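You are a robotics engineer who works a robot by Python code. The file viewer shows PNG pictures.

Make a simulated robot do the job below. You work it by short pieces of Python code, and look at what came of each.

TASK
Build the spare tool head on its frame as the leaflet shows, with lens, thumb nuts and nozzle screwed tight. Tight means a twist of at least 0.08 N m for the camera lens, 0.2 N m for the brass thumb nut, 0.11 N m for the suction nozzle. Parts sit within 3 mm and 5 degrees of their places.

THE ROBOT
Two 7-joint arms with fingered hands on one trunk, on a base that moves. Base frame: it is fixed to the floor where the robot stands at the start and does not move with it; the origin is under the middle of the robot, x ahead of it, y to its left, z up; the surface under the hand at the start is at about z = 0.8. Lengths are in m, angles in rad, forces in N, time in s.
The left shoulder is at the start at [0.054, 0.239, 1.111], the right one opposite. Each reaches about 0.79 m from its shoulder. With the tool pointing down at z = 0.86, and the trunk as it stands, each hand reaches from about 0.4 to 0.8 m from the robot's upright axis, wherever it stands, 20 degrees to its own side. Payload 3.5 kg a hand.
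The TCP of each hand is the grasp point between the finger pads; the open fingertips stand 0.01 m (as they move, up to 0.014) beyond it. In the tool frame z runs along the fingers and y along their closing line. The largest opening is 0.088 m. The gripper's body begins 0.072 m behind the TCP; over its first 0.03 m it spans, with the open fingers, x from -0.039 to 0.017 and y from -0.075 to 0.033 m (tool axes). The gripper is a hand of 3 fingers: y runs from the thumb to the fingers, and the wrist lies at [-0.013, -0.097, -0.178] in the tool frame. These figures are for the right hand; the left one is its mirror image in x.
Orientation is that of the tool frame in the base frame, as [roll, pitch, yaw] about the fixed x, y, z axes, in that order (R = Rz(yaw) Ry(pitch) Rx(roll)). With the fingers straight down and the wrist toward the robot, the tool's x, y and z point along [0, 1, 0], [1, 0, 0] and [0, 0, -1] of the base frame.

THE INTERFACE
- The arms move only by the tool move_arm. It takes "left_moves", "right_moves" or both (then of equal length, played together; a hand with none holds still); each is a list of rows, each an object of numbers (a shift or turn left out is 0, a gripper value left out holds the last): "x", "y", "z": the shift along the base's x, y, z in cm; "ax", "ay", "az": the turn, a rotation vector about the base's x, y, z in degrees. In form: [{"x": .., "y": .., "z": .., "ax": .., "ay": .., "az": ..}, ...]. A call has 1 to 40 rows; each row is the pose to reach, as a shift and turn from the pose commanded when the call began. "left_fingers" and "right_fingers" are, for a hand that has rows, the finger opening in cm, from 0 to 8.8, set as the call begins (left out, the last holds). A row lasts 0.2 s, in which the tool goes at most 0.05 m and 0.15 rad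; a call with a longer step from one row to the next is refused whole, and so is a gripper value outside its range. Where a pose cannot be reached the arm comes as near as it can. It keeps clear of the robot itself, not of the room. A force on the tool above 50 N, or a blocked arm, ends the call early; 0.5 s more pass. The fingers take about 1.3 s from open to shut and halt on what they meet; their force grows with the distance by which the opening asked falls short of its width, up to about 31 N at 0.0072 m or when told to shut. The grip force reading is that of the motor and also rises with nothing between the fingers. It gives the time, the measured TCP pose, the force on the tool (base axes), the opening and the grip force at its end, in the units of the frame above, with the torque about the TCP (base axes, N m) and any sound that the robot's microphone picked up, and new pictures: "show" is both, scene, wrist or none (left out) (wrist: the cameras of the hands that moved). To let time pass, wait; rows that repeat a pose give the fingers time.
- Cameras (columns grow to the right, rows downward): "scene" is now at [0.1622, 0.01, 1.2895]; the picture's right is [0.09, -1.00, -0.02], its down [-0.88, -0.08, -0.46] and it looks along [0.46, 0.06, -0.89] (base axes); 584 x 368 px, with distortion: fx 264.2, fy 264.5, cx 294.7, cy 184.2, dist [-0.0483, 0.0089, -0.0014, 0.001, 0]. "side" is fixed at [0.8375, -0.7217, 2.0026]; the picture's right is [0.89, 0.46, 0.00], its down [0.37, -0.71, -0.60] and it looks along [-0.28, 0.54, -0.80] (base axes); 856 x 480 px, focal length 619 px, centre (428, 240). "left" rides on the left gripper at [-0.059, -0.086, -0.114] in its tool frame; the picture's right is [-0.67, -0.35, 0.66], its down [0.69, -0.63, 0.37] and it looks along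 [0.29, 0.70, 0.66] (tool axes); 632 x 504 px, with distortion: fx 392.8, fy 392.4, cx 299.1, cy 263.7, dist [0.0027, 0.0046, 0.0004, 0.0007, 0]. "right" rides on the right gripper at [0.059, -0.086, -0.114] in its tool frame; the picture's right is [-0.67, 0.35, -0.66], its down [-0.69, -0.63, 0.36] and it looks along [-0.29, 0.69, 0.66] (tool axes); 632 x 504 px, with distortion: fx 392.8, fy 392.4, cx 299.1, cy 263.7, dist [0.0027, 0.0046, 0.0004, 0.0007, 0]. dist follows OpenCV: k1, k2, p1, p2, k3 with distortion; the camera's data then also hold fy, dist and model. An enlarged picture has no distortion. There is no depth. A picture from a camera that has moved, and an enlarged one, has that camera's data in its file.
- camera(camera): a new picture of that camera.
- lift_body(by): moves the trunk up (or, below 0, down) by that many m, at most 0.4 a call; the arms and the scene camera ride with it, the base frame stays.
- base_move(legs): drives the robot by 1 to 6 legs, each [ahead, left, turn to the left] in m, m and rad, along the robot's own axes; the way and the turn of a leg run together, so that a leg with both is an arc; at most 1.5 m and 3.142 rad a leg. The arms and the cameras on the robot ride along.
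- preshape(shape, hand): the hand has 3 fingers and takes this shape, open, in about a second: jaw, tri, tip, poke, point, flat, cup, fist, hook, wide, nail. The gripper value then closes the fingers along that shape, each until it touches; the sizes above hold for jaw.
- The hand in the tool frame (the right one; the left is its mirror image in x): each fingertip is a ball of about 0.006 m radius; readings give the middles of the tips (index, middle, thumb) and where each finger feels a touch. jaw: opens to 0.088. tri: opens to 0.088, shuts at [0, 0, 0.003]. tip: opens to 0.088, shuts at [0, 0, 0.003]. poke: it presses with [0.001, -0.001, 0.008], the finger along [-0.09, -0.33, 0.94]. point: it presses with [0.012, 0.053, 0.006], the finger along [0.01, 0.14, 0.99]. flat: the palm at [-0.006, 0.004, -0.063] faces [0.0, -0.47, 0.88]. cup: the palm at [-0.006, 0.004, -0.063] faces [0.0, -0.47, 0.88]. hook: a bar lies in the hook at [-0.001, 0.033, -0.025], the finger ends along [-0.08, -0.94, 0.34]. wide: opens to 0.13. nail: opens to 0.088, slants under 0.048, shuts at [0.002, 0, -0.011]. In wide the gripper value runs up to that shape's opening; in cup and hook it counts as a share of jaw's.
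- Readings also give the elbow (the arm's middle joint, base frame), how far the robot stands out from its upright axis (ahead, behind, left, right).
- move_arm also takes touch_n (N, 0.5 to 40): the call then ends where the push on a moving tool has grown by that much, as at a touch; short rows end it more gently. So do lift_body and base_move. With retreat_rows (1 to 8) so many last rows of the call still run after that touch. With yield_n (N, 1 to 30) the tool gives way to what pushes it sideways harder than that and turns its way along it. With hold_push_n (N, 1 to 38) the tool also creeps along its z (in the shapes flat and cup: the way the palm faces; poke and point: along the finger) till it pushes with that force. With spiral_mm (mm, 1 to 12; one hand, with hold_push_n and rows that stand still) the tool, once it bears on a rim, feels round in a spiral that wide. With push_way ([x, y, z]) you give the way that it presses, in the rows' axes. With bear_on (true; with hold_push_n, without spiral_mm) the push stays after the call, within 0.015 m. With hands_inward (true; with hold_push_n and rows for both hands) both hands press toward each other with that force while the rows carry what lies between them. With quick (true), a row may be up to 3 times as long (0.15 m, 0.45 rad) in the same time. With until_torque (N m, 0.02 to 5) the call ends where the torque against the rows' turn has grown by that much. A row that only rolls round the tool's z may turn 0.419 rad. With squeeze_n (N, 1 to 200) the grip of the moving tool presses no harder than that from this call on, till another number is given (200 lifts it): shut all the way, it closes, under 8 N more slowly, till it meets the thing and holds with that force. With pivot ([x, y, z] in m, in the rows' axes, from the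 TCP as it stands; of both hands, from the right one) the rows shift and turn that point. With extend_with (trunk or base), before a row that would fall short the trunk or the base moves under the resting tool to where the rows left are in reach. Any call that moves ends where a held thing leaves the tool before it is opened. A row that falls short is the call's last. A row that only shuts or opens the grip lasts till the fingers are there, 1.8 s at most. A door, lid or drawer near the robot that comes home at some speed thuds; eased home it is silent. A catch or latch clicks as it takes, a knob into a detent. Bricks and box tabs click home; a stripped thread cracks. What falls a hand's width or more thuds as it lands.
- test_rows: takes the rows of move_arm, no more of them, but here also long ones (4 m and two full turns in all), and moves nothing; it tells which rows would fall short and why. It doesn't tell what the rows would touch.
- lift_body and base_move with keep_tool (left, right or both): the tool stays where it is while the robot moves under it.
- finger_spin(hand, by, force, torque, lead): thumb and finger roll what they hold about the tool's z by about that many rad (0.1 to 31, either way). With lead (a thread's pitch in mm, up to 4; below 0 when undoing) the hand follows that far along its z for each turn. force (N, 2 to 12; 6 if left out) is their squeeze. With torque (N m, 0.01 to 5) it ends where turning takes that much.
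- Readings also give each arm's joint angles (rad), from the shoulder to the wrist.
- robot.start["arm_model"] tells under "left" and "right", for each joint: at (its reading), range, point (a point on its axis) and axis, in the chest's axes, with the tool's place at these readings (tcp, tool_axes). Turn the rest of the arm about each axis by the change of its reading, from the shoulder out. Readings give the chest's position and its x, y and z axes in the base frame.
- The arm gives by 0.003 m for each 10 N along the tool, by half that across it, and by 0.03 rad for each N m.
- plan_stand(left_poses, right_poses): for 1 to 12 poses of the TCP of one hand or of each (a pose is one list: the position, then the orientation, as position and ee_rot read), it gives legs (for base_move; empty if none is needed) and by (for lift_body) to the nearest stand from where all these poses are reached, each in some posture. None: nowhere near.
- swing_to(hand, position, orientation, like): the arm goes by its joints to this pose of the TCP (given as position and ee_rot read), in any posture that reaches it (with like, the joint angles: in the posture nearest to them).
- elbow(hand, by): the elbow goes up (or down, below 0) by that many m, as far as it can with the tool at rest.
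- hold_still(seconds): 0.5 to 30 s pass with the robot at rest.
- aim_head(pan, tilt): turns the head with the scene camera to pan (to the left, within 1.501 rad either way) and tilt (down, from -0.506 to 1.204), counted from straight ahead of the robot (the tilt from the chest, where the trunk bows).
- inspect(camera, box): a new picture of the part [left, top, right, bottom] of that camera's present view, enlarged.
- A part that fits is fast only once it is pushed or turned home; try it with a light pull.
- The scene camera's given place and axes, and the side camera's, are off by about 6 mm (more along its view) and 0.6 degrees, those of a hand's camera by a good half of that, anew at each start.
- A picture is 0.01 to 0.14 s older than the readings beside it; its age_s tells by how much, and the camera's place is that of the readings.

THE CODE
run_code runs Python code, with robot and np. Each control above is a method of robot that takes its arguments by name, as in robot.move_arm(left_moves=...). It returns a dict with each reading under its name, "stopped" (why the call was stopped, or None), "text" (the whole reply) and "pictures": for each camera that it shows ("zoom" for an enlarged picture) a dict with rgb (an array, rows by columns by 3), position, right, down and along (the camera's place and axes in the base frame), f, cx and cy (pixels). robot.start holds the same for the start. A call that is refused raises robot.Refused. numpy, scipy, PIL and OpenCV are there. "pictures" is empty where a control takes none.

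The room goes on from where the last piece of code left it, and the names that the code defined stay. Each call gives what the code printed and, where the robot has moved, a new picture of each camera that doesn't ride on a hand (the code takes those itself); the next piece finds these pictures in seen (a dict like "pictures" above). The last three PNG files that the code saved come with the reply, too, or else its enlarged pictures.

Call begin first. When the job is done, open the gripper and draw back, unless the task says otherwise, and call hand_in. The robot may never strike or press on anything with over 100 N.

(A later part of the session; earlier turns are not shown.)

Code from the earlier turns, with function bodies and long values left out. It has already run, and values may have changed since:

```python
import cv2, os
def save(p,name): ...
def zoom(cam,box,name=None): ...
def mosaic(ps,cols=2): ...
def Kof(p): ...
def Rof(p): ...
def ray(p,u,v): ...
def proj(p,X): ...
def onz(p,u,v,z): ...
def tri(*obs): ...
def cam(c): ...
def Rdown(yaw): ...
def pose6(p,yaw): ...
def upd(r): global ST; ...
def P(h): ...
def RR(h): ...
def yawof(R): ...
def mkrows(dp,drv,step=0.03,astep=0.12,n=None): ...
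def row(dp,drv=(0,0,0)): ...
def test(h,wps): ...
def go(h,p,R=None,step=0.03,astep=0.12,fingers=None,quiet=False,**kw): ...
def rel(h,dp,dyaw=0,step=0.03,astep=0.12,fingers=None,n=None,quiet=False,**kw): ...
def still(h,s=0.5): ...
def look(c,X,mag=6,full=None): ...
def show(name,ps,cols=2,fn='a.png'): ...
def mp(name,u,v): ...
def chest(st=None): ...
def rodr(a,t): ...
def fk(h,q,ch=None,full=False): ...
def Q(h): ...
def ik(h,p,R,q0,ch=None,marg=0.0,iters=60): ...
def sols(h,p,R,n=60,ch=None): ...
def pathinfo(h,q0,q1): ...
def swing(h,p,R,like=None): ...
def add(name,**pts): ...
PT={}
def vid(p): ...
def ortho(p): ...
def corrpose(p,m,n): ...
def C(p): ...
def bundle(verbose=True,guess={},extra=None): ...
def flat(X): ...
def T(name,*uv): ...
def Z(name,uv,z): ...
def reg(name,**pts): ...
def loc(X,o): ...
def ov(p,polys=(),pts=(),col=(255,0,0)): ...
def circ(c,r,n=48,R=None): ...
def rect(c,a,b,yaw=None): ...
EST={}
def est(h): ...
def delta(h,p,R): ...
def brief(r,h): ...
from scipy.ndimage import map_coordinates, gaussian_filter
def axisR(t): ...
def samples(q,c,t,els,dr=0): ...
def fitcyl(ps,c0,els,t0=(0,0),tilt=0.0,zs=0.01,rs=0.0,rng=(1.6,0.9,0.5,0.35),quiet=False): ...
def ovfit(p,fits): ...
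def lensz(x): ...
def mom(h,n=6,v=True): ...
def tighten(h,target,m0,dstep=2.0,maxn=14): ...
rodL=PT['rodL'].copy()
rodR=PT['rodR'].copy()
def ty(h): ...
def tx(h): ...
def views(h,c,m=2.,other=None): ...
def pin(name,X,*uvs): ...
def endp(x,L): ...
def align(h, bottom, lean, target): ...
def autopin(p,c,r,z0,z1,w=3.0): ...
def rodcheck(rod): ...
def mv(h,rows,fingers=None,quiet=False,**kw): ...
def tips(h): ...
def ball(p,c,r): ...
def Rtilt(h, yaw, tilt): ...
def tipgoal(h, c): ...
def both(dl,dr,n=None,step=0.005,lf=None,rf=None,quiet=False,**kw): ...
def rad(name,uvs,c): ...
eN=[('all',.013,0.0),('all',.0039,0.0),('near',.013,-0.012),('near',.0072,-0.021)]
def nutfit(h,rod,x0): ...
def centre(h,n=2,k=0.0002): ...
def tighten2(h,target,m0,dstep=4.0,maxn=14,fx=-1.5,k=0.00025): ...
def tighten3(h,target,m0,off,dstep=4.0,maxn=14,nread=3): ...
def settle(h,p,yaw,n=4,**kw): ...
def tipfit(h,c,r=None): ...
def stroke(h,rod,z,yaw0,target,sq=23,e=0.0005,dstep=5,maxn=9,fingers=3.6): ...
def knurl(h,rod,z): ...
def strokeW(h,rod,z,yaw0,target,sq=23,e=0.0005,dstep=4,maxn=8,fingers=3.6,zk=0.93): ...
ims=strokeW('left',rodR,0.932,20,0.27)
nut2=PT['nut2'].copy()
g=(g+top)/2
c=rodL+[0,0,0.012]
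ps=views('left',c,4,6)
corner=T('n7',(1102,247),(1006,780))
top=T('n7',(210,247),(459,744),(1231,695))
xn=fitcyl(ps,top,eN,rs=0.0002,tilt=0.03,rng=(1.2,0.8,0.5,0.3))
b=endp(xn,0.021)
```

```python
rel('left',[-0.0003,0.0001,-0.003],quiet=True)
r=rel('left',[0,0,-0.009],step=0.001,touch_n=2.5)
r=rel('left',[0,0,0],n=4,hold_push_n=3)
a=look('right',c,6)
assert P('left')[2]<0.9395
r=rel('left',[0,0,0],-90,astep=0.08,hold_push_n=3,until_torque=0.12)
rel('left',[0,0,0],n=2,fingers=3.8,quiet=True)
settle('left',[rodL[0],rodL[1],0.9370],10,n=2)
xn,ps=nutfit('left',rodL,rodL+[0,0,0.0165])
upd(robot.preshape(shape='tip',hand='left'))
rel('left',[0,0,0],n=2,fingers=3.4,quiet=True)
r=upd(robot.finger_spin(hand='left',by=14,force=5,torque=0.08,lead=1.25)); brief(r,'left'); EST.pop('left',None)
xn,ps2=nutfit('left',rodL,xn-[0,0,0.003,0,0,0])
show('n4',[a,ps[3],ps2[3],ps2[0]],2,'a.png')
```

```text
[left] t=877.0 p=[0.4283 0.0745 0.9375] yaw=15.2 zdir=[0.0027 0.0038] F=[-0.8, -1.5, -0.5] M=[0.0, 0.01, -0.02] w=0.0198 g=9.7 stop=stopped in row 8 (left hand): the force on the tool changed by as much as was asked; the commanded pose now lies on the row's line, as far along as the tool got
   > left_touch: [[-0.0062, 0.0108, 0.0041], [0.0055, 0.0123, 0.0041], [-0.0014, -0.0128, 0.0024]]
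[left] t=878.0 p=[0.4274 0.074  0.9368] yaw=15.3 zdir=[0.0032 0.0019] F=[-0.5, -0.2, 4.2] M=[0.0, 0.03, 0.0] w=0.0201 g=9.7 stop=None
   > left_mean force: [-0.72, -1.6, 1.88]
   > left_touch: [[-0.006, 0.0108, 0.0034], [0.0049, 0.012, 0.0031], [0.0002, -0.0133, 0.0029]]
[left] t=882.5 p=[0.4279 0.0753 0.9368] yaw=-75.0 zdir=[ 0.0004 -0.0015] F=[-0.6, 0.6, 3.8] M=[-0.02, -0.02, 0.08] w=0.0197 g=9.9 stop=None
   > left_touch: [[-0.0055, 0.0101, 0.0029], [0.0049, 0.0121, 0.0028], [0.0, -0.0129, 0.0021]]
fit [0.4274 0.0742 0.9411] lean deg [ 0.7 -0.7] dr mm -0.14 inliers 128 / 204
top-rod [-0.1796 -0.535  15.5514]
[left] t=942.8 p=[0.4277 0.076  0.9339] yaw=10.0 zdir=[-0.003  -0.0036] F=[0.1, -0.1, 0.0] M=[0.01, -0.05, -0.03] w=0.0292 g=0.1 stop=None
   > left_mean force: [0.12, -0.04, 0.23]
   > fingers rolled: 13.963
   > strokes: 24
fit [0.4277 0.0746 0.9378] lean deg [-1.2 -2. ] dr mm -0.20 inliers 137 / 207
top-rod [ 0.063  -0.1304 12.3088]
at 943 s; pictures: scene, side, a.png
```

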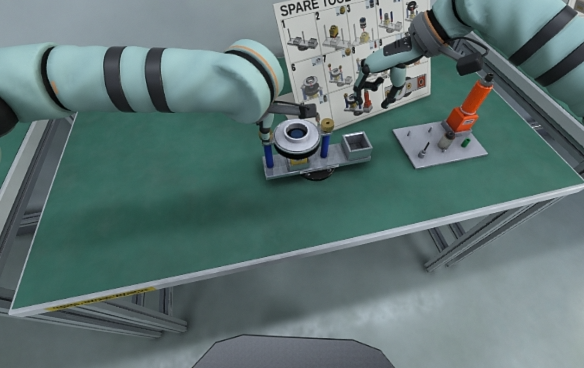

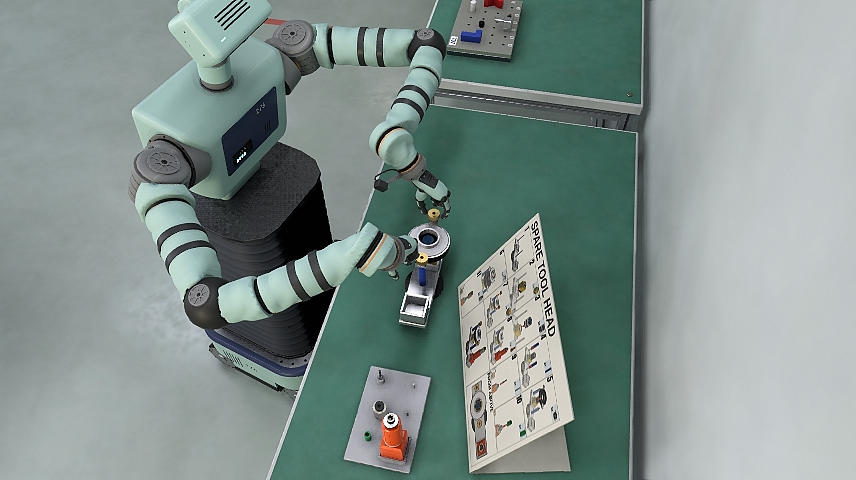

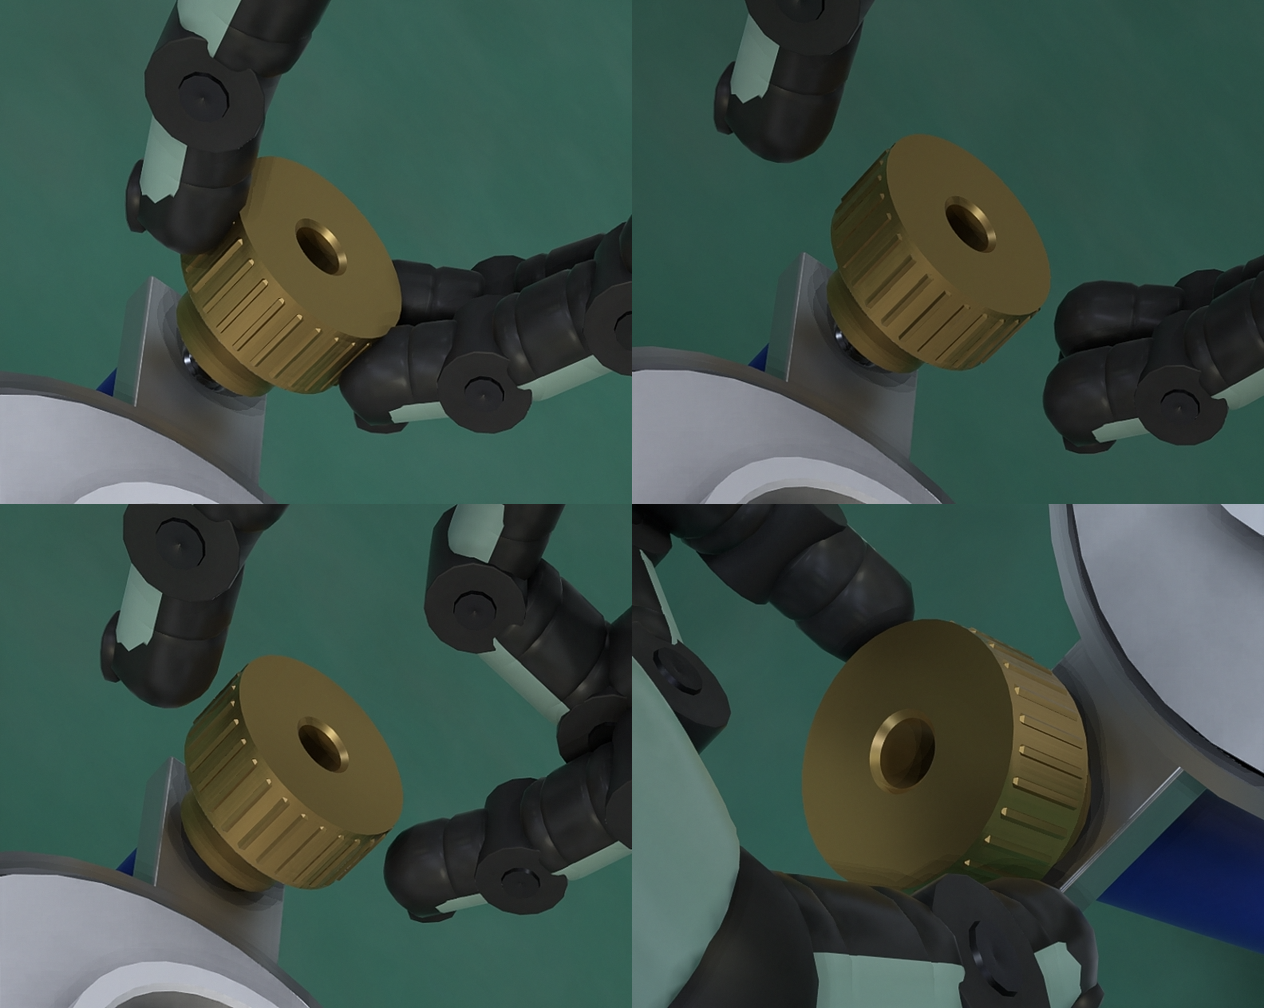

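```python
r=upd(robot.finger_spin(hand='left',by=12,force=6,torque=0.08,lead=1.25)); brief(r,'left'); EST.pop('left',None)
assert r['stopped']
upd(robot.preshape(shape='tri',hand='left'))
rel('left',[0,0,0.010],fingers=4.0,step=0.004,quiet=True)
hs=stroke('left',rodL,0.932,25,0.26,dstep=6,maxn=10)
mom('left',3)
rel('left',[0,0,0],n=3,fingers=3.6,quiet=True)
show('n4',[look('right',c,6),look('left',c,4)],2,'a.png')
```

```text
[left] t=998.6 p=[0.4267 0.0752 0.936 ] yaw=-28.6 zdir=[-0.0075  0.0041] F=[0.1, 0.1, -0.5] M=[0.01, -0.01, 0.0] w=0.0276 g=0.1 stop=the twist at the wrist rose to the torque asked for
   > left_mean force: [0.03, -0.09, -0.16]
   > fingers rolled: 10.804
   > strokes: 20
   > stopped: the twist at the wrist rose to the torque asked for
grip tips x [-7.3  7.6 -0.5] y [ 14.1  15.6 -17.2] F [0.09, 0.19, 0.25]
yaw 19 Mz 0.045 Fx 0.2 Fy -0.1 Fz 0.3 g 23 tips x [-6.5  8.4 -1.2] y [ 12.6  14.2 -16.6]
yaw 14 Mz 0.050 Fx 0.2 Fy -0.8 Fz -0.1 g 23 tips x [-8.4  9.1 -1.2] y [ 11.4  13.1 -16.6]
yaw 7 Mz 0.139 Fx -0.4 Fy -0.7 Fz -0.1 g 23 tips x [-8.4  6.2 -2.2] y [ 11.4  14.4 -16.7]
yaw 1 Mz 0.150 Fx 0.4 Fy -1.6 Fz -0.0 g 23 tips x [-8.4  6.2 -0.6] y [ 11.4  14.4 -16.9]
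yaw -5 Mz 0.175 Fx 0.4 Fy -1.4 Fz 0.2 g 23 tips x [-8.4  6.2 -2.2] y [ 11.4  14.4 -17.5]
yaw -11 Mz 0.154 Fx -0.2 Fy -2.0 Fz 0.1 g 23 tips x [-8.4  6.2 -1.2] y [ 11.4  14.4 -16.6]
yaw -17 Mz 0.184 Fx -0.7 Fy -1.3 Fz 0.2 g 23 tips x [-8.4  6.2 -1.2] y [ 11.4  14.4 -16.6]
yaw -23 Mz 0.239 Fx -2.5 Fy -0.2 Fz -0.5 g 23 tips x [-8.4  6.2 -1.7] y [ 11.4  14.4 -17.7]
yaw -29 Mz 0.253 Fx -3.5 Fy 0.4 Fz -0.3 g 24 tips x [-9.6  6.2 -1.7] y [ 13.7  14.4 -16.6]
yaw -34 Mz 0.218 Fx -4.3 Fy 0.7 Fz -0.0 g 23 tips x [-8.2  6.2 -1.7] y [ 11.3  14.4 -16.2]
  yaw -34.5 mean M [-0.027 -0.057  0.22 ] F [-1.6 -3.2 -0. ]
at 1024 s; pictures: scene, side, a.png
```

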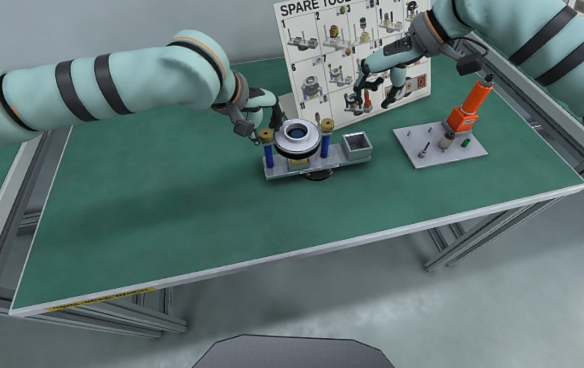

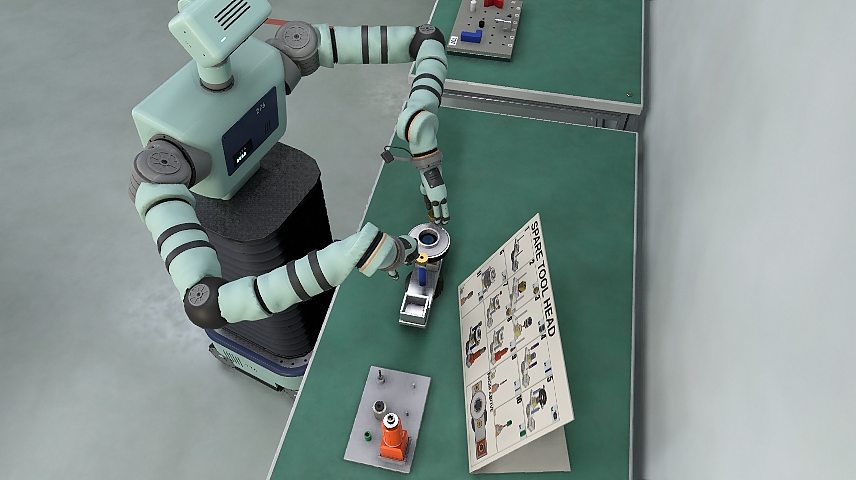

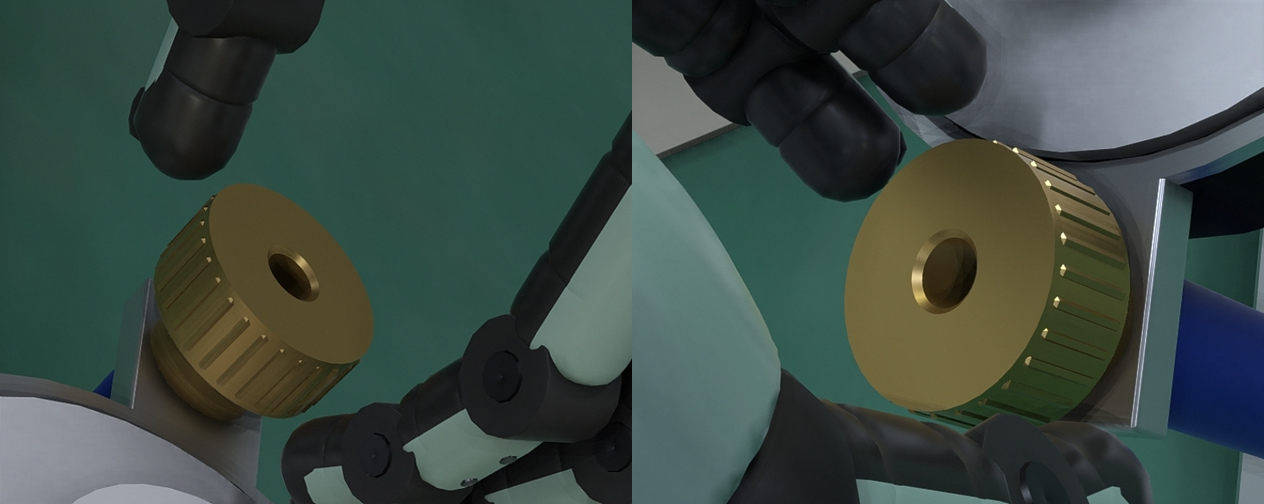

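```python
def knurl_angles(ims,rod,ztop,r=0.0131,dz=0.005,els=None):
    p0=ims[0]; x=fitcyl([p0],np.array([rod[0],rod[1],ztop]),els or eN[:3],rs=1e-5,zs=1e-5,rng=(2.5,1.5,0.8,0.4),quiet=True)
    q=C(p0); c=x[:3]; o=q['position']-c; a0=np.arctan2(o[1],o[0]); an=a0+np.radians(np.arange(-40,40,0.25))
    u0,v0=np.round(proj(q,c)[0]).astype(int); g0=cv2.cvtColor(p0['rgb'],cv2.COLOR_RGB2GRAY).astype(np.float32); tpl=g0[v0-35:v0+35,u0-35:u0+35]
    out=[];ref=None
    for p in ims:
        g=cv2.cvtColor(p['rgb'],cv2.COLOR_RGB2GRAY).astype(np.float32)
        m=cv2.matchTemplate(g,tpl,cv2.TM_CCOEFF_NORMED); j,i=np.unravel_index(m.argmax(),m.shape); sh=np.array([i+35-u0,j+35-v0])
        s=0
        for d in(dz-0.001,dz,dz+0.001):
            uv=proj(q,c+np.c_[r*np.cos(an),r*np.sin(an),0*an-d])+sh; s=s+np.log(map_coordinates(g,[uv[:,1],uv[:,0]],order=1)+5)
        s=s-gaussian_filter(s,30); out.append(s)
    res=[0.]
    for a,b in zip(out[:-1],out[1:]):
        sc=[np.dot(a[40:-40],np.roll(b,k)[40:-40]) for k in range(-24,29)]; res.append(res[-1]+(np.argmax(sc)-24)*0.25)
    print('turned cw, deg:',res)
ims2=strokeW('left',rodL,0.932,20,0.275,e=0.0003,maxn=10)
knurl_angles(ims2,rodL,0.9375); print('right nut, earlier stroke:'); knurl_angles(ims,rodR,0.9375)
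```

```text
grip tips x [-6.3  6.7 -0.3] y [ 14.7  15.1 -17.2] F [0.46, 0.26, 0.28]
yaw 16 Mz 0.081 Fx 1.8 Fy -0.9 Fz -0.0 g 23 tips x [-8.   7.2 -0.9] y [ 13.6  14.3 -15.9]
yaw 12 Mz 0.161 Fx 2.5 Fy -1.4 Fz 0.0 g 23 tips x [-7.2  7.2 -1.4] y [ 15.1  14.3 -15.5]
yaw 8 Mz 0.199 Fx -0.6 Fy -1.8 Fz 0.1 g 23 tips x [-8.9  8.8 -1.2] y [ 12.9  14.5 -16.5]
yaw 5 Mz 0.240 Fx 0.7 Fy -2.5 Fz -0.2 g 24 tips x [-8.9  9.5 -1.2] y [ 12.9  14.6 -16.5]
yaw 1 Mz 0.266 Fx 0.2 Fy -1.5 Fz 0.8 g 23 tips x [-6.8  9.5  0.4] y [ 14.   14.6 -16.8]
yaw -3 Mz 0.201 Fx -2.3 Fy -2.9 Fz 0.3 g 23 tips x [-6.6  8.6 10.1] y [ 12.7  12.9 -13.9]
yaw -8 Mz -0.006 Fx 5.4 Fy 15.5 Fz 0.2 g 23 tips x [-5.2  6.8 10. ] y [9.8 9.  7.4]
  yaw -7.6 mean M [-0.04  -0.043  0.013] F [16.4  3.5  0.2]
turned cw, deg: [0.0, np.float64(0.0), np.float64(0.5), np.float64(1.25), np.float64(4.0), np.float64(8.0), np.float64(11.5), np.float64(11.0), np.float64(9.0)]
right nut, earlier stroke:
turned cw, deg: [0.0, np.float64(0.0), np.float64(0.5), np.float64(0.75), np.float64(0.75), np.float64(0.5), np.float64(1.0), np.float64(3.5), np.float64(2.5)]
at 1049 s; pictures: scene, side, a.png
```

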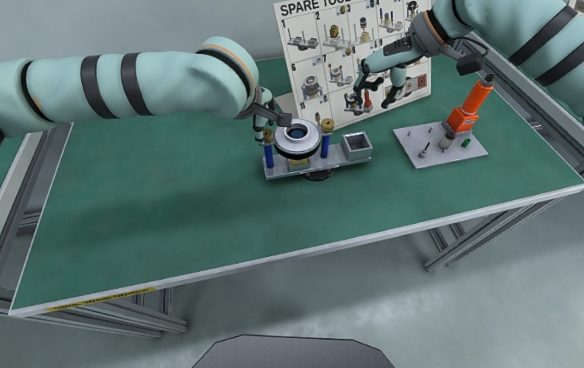

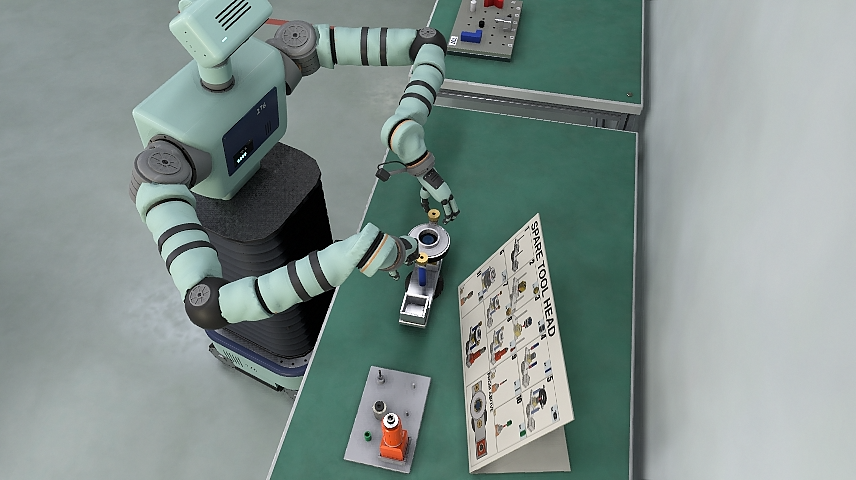

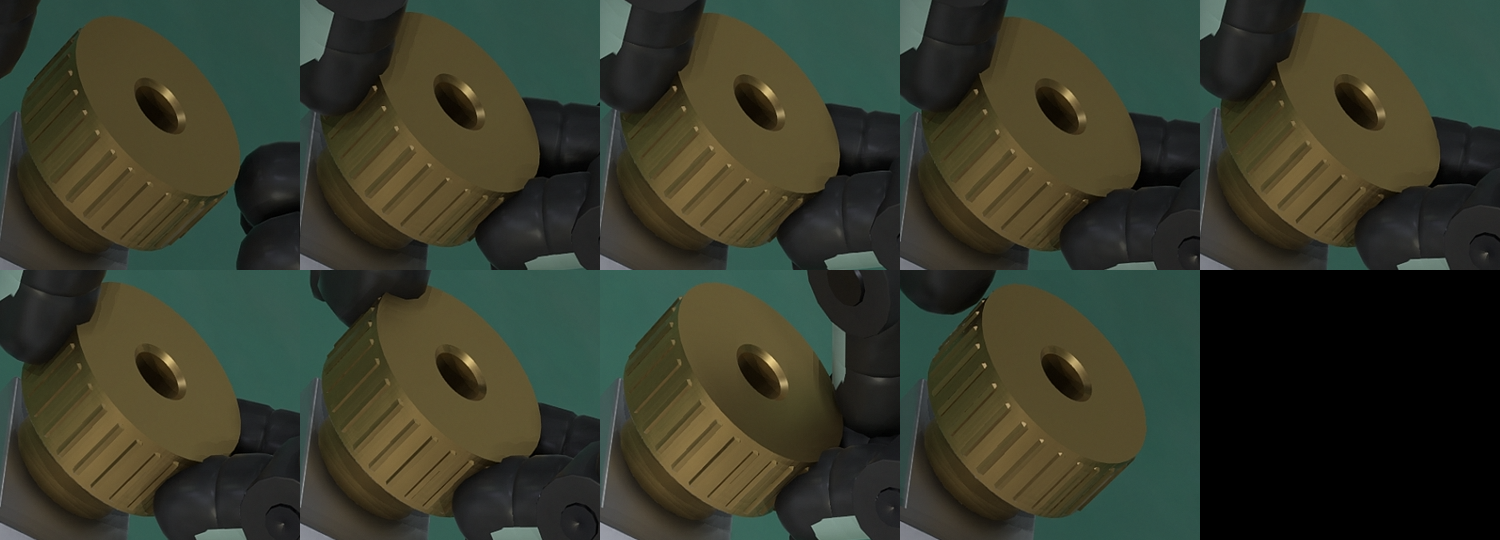

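```python
import inspect as _i
EST.clear()
r=robot.hold_still(seconds=0.5); upd(r)
print(r['text'])
```

```text
t: 1049.8
left_position: [0.4353, 0.0784, 0.9329]
left_ee_rot: [3.132, -0.008, 1.438]
left_ft_force: [0.2, 0.4, -0.2]
left_mean force: [-0.28, -0.03, 0.18]
left_moment: [-0.01, -0.06, 0.0]
left_gripper_width: 0.0379
left_grasp_force: 0.1
left_shape: tri
left_fingertips: [[-0.0069, 0.0239, 0.0034], [0.0064, 0.0239, 0.0034], [-0.001, -0.0245, 0.0038]]
left_touch: [-, -, [-0.0019, -0.0191, 0.0023]]
left_joint angles: [1.546, 0.906, -1.26, 1.96, 1.393, -1.6, 1.806]
left_elbow: [0.2484, 0.3776, 1.1214]
right_position: [0.4584, -0.1189, 0.9875]
right_ee_rot: [3.141, -0.002, 2.967]
right_ft_force: [-0.2, -0.4, 0.0]
right_mean force: [-0.17, -0.12, -0.28]
right_moment: [-0.01, 0.0, 0.02]
right_gripper_width: 0.0301
right_grasp_force: 0.2
right_shape: tip
right_fingertips: [[-0.0003, 0.0217, 0.0035], [-0.0074, -0.0034, -0.0397], [-0.0001, -0.0233, 0.0035]]
right_joint angles: [1.374, 0.93, -0.827, 1.499, 2.236, -1.539, -0.141]
right_elbow: [0.2408, -0.3955, 1.0957]
trunk travel left (down, up): [-0.197, 0.258]
robot x, y, heading: [-0.1041, -0.0004, -0.001]
stands out: [0.608, 0.232, 0.435, 0.473]
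chest position: [-0.0736, -0.0008, 1.1179]
chest axes: [[0.9837, 0.0028, -0.1796], [-0.0028, 1.0, 0.0002], [0.1796, 0.0003, 0.9837]]
head pan, tilt: [0.051, 0.798]
at 1050 s; pictures: scene, side
```

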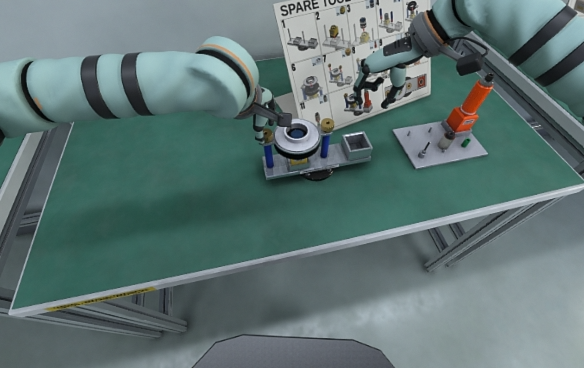

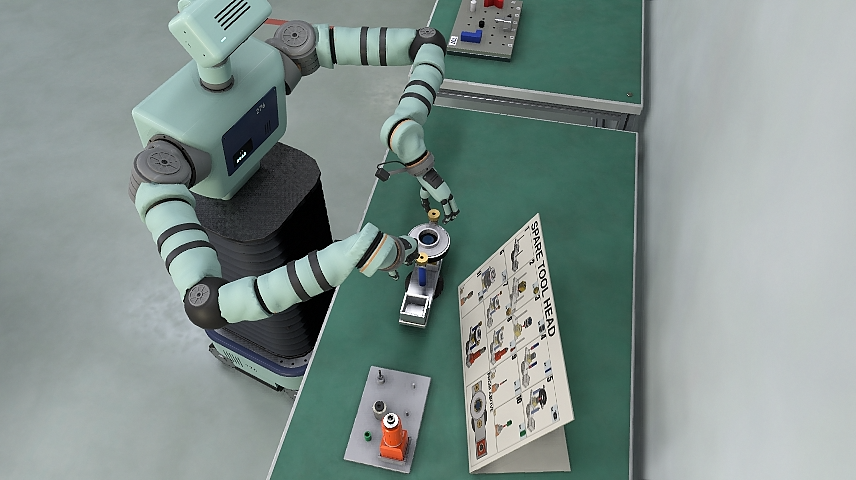

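```python
print(est('left'))
r=robot.move_arm(left_moves=[{}]*3,left_fingers=5.0); upd(r); brief(r,'left')
r=robot.move_arm(left_moves=[{'z':0.5},{'z':1},{'z':2},{'z':3},{'z':4.5},{'z':6}]); upd(r); brief(r,'left')
EST.clear()
p=cam('left')
from PIL import Image
Image.fromarray(p['rgb']).save('a.png')
```

```text
[array([0.4353, 0.0784, 0.9329]), Rotation.from_matrix(array([[ 0.1324,  0.9911,  0.0106],
                            [ 0.9912, -0.1325,  0.0067],
                            [ 0.008 ,  0.0096, -0.9999]])), 1]
[left] t=1051.0 p=[0.4352 0.0784 0.9332] yaw=-7.7 zdir=[0.0104 0.0057] F=[-0.2, 0.1, 0.6] M=[-0.01, -0.01, 0.02] w=0.0504 g=0.0 stop=None
   > left_mean force: [0.04, -0.16, 0.24]
[left] t=1052.8 p=[0.4288 0.0747 0.9914] yaw=-8.1 zdir=[0.0003 0.006 ] F=[0.6, 0.3, 0.5] M=[0.01, 0.03, 0.02] w=0.0504 g=0.1 stop=None
at 1053 s; pictures: scene, side, a.png
```

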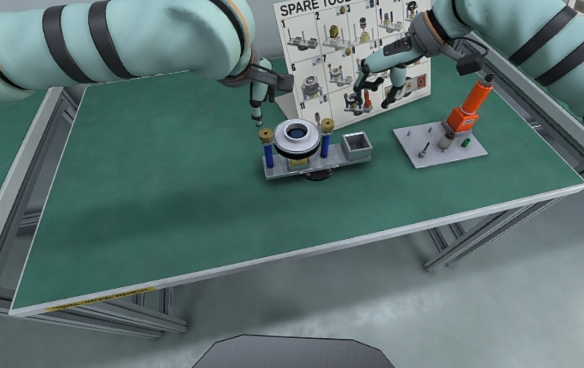

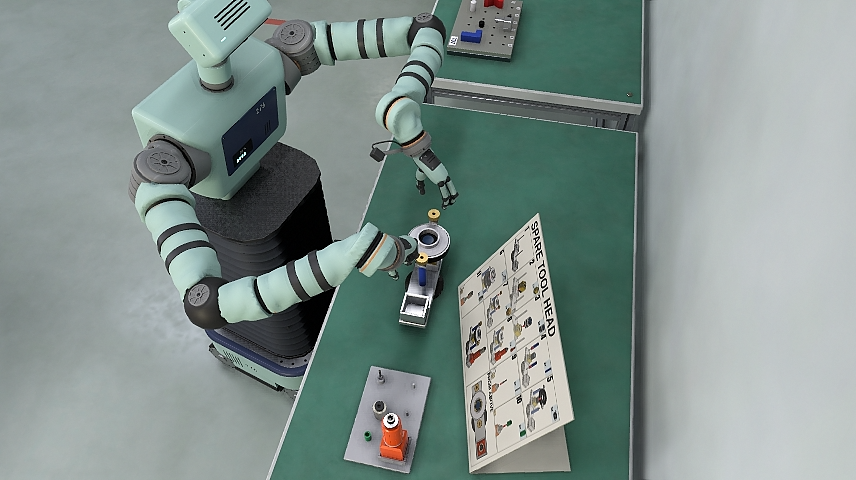

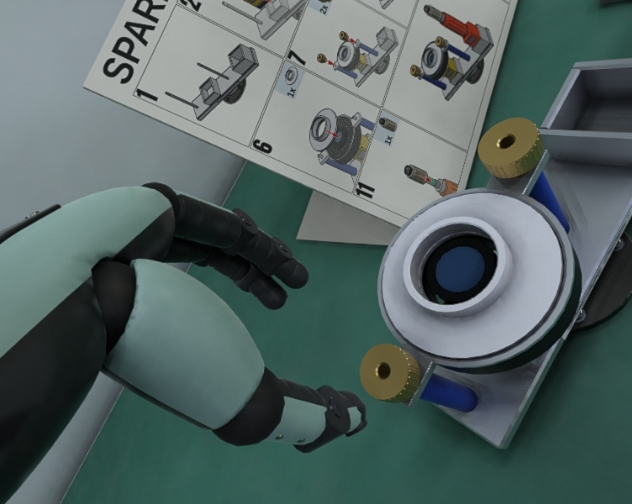

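```python
go('left',[0.40,0.16,1.02],-20)
go('right',[0.46,-0.26,1.03],20)
r=robot.aim_head(pan=-0.2,tilt=0.55); upd(r)
p=r['pictures']['scene']
Image.fromarray(p['rgb']).resize((1168,736)).save('a.png')
```

```text
[left] t=1054.1 p=[0.3994 0.1595 1.0206] yaw=-19.9 zdir=[ 0.0019 -0.0081] F=[0.7, -0.5, 0.3] M=[0.03, 0.02, 0.01] w=0.0504 g=0.0 stop=None
[right] t=1056.4 p=[ 0.4609 -0.2611  1.0305] yaw=20.0 zdir=[-0.0006  0.003 ] F=[0.5, -0.2, 0.5] M=[-0.01, -0.02, 0.0] w=0.0301 g=0.1 stop=None
at 1058 s; pictures: scene, side, a.png
```

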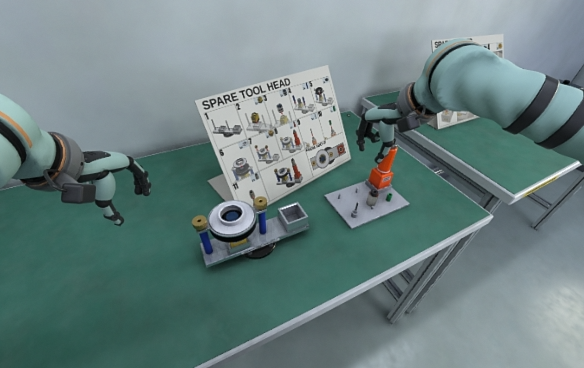

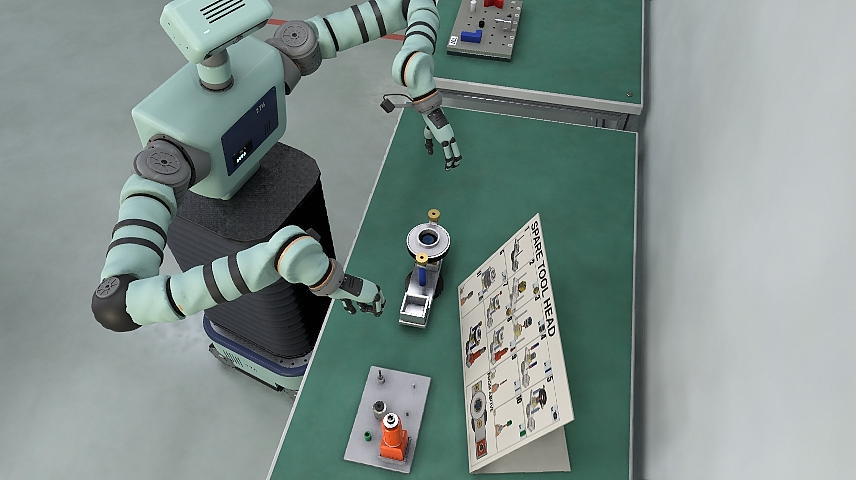

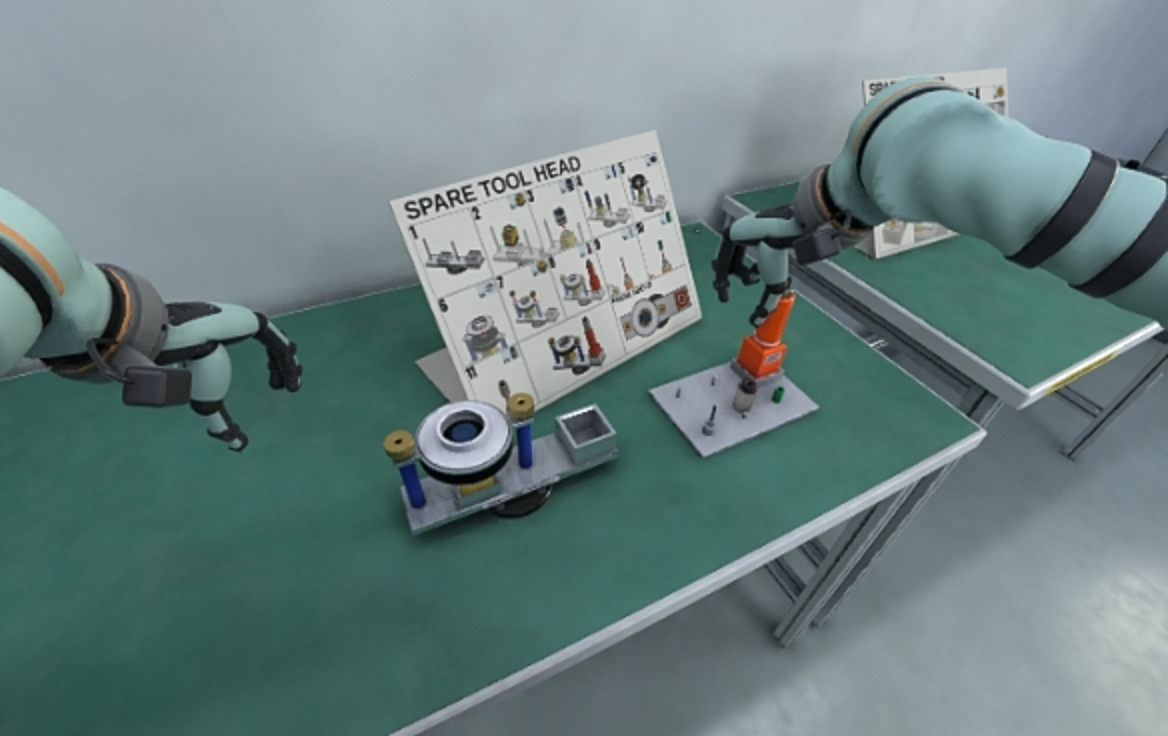

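```python
p1=zoom('scene',[275,105,355,175])
p2=zoom('scene',[228,150,320,208])
p3=zoom('scene',[320,140,420,230])
Image.fromarray(p1['rgb']).save('a.png');Image.fromarray(p2['rgb']).save('b.png')
p=cam('right'); Image.fromarray(p['rgb']).save('c.png')
print(p1['rgb'].shape)
```

```text
(372, 584, 3)
at 1058 s; pictures: a.png, b.png, c.png
```

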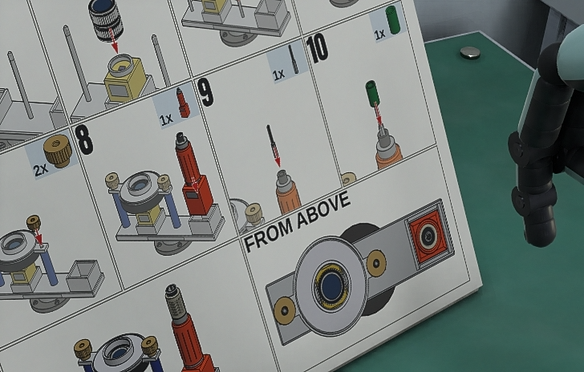

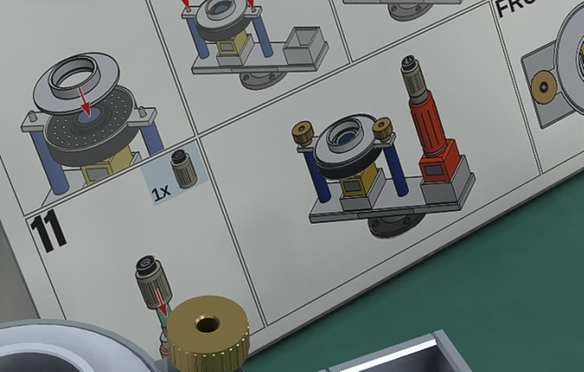

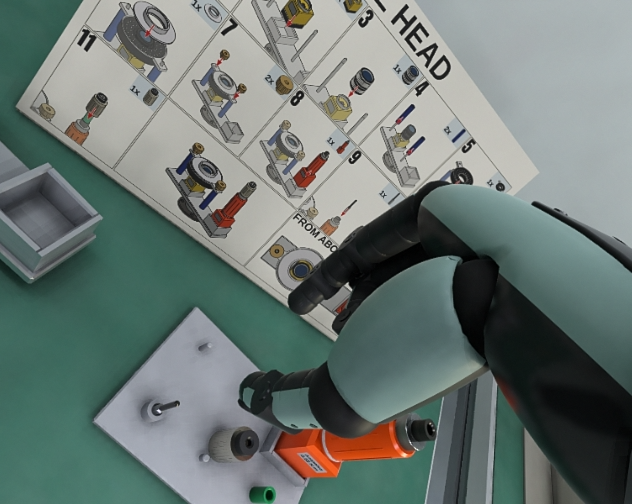

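```python
ps=[zoom('right',[0,150,125,290]),zoom('right',[250,385,450,504]),zoom('right',[125,375,290,504]),zoom('right',[245,110,365,215])]
show('s1',ps,2,'a.png')
ps=[zoom('right',[50,70,170,160]),zoom('right',[150,130,270,250]),zoom('right',[390,400,450,460]),zoom('right',[135,385,195,435])]
show('s2',ps,2,'b.png')
```

```text
at 1058 s; pictures: a.png, b.png
```

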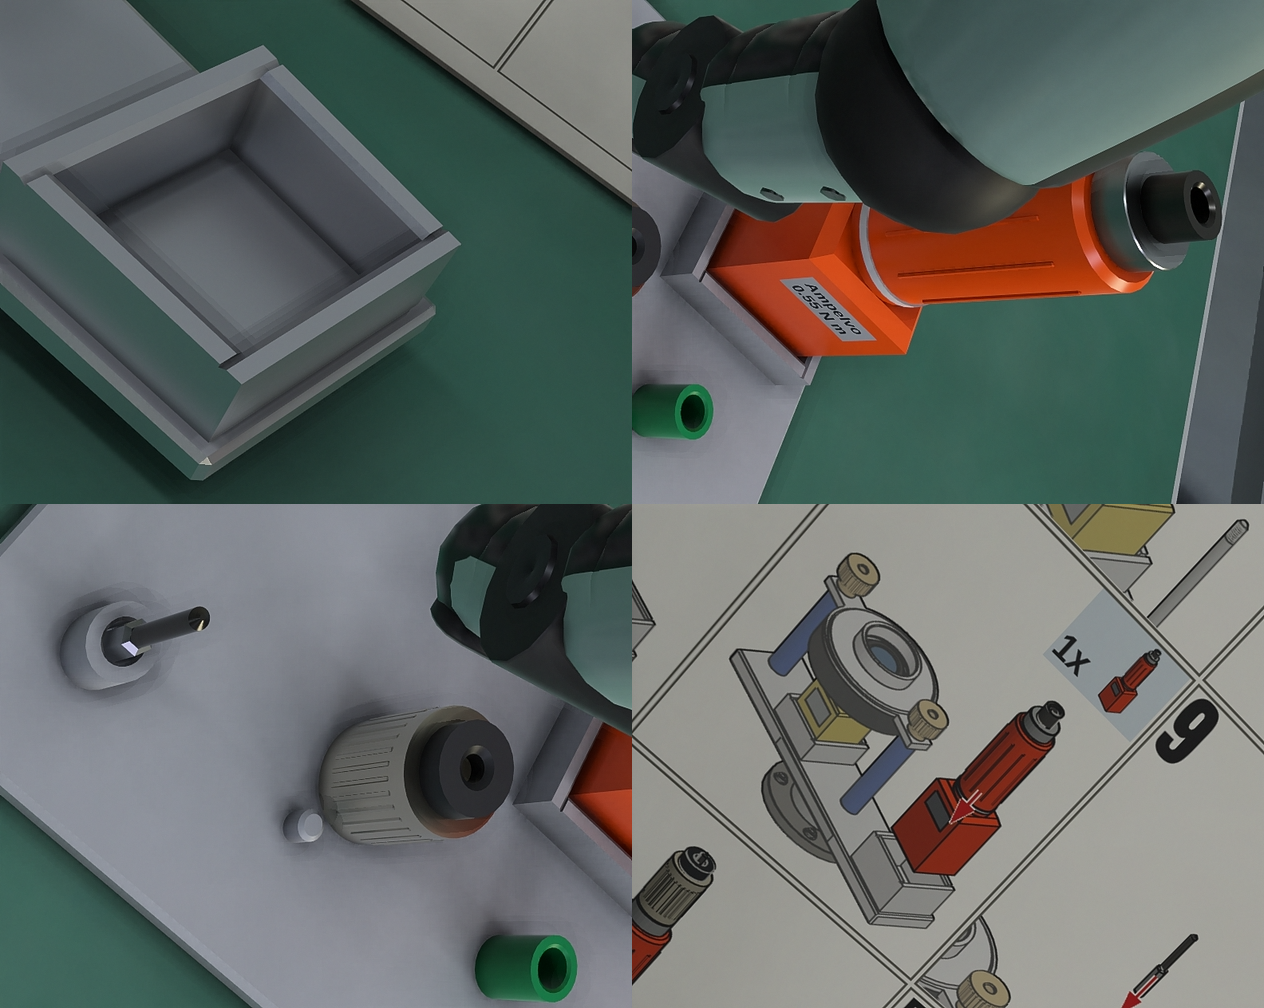

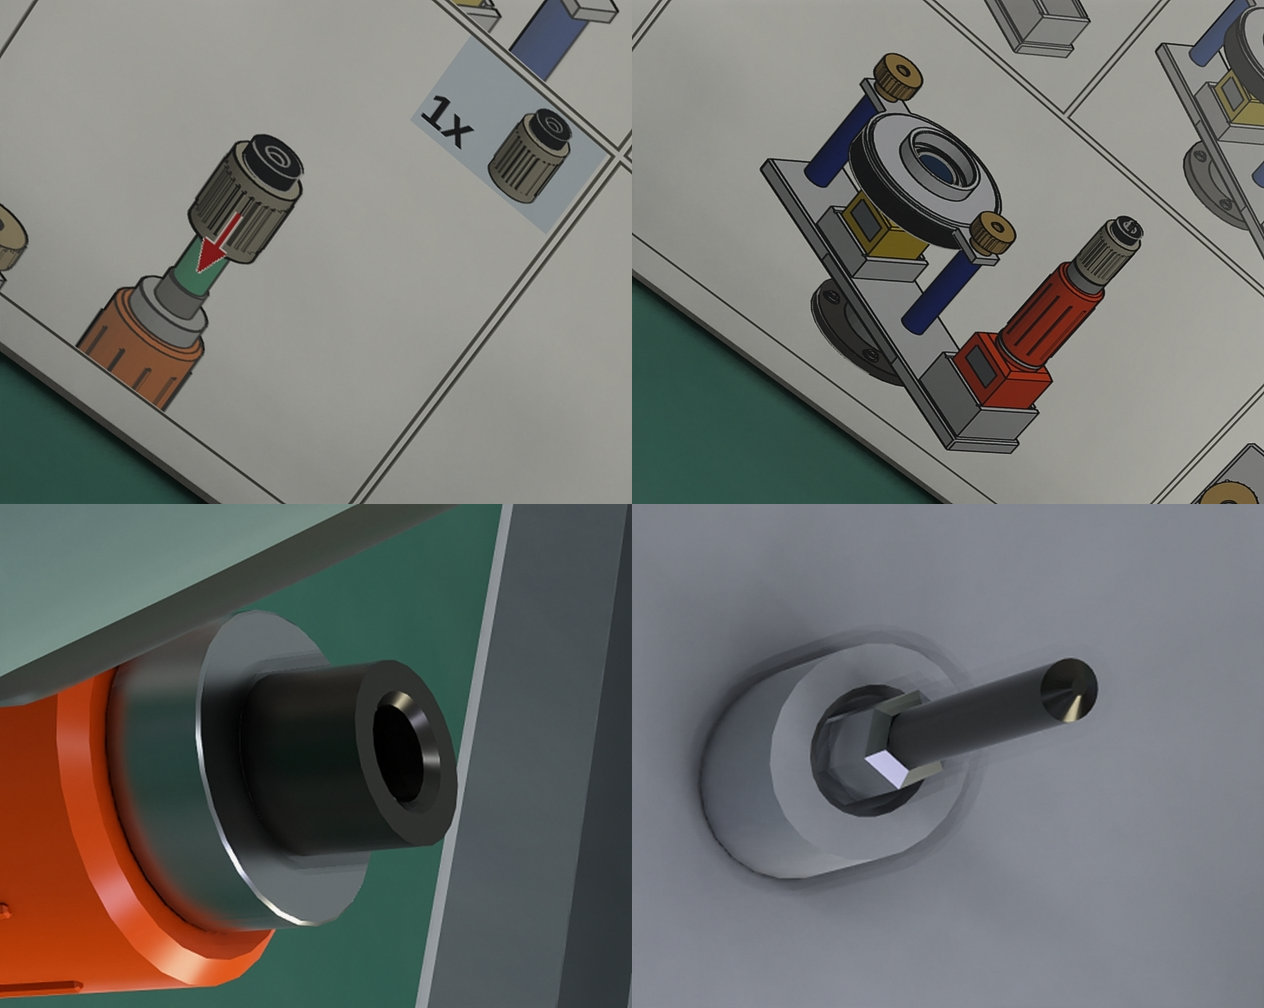

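```python
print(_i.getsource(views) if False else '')
r=robot.preshape(shape='tri',hand='right'); upd(r)
r=robot.aim_head(pan=-0.35,tilt=0.7); upd(r)
go('right',[0.5844,-0.3943,1.02],15,fingers=6.0)
settle('right',[0.5844,-0.3943,1.02],15)
c=np.array([0.5844,-0.3943,0.89])
ps=[look('right',c,2.0),look('scene',c,4.0),look('side',c,5.0),look('left',c,4.0)]
show('d1',ps,2,'a.png')
```

```text
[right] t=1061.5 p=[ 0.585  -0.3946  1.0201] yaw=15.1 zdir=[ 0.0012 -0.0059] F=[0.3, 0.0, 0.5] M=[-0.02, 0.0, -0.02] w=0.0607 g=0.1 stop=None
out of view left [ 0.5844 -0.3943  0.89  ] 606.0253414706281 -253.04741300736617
at 1067 s; pictures: scene, side, a.png
```

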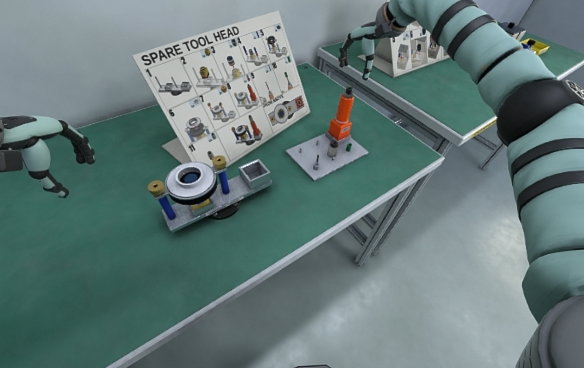

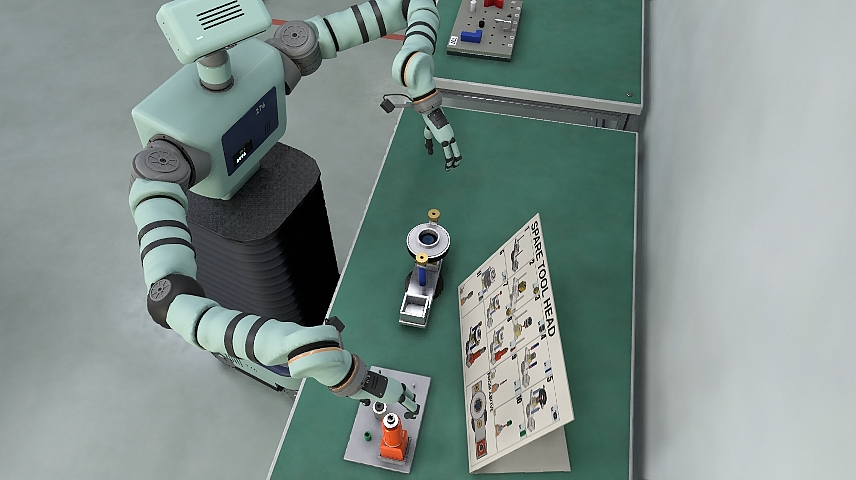

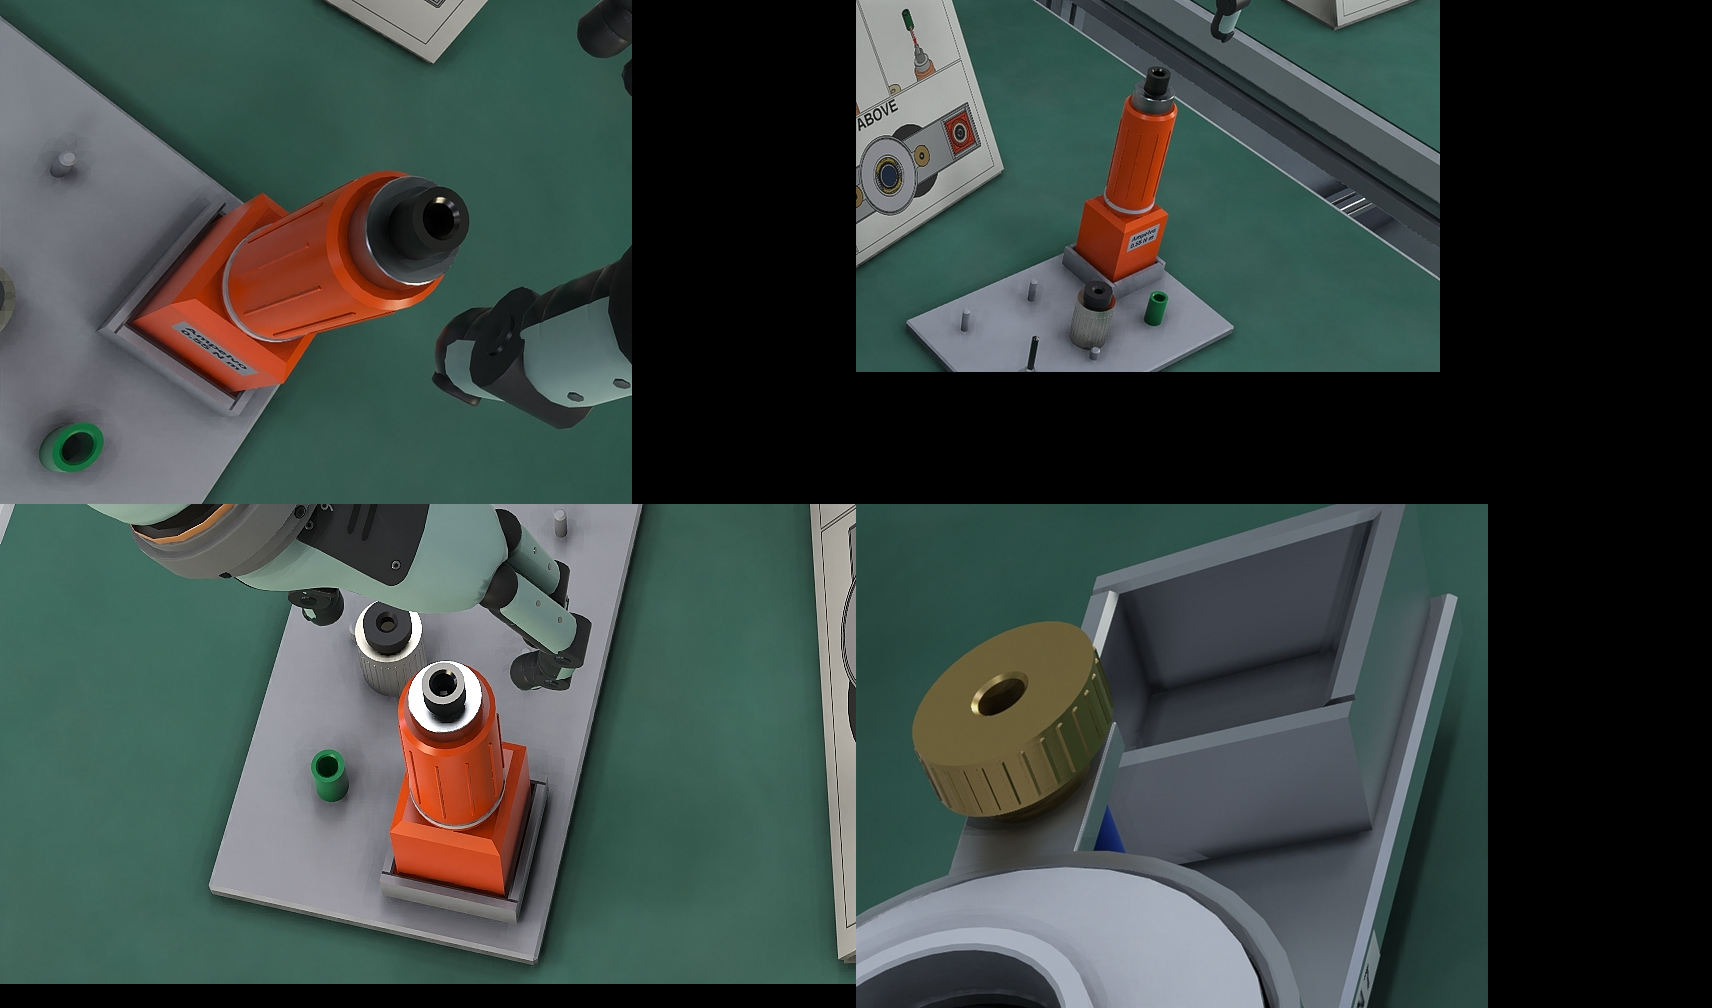

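```python
print(T('d1',(438,218),(1158,73),(443,682)))
c=np.array([0.5844,-0.3943,0.85])
ps=[look('right',c,4.5),look('scene',c,9.0),look('side',c,11.0),look('right',[0.5844,-0.3943,0.965],6)]
show('d2',ps,2,'a.png')
```

```text
[ 0.5842 -0.3936  0.9738] [0.4 0.2 0.5]
[ 0.5842 -0.3936  0.9738]
at 1067 s; pictures: a.png
```

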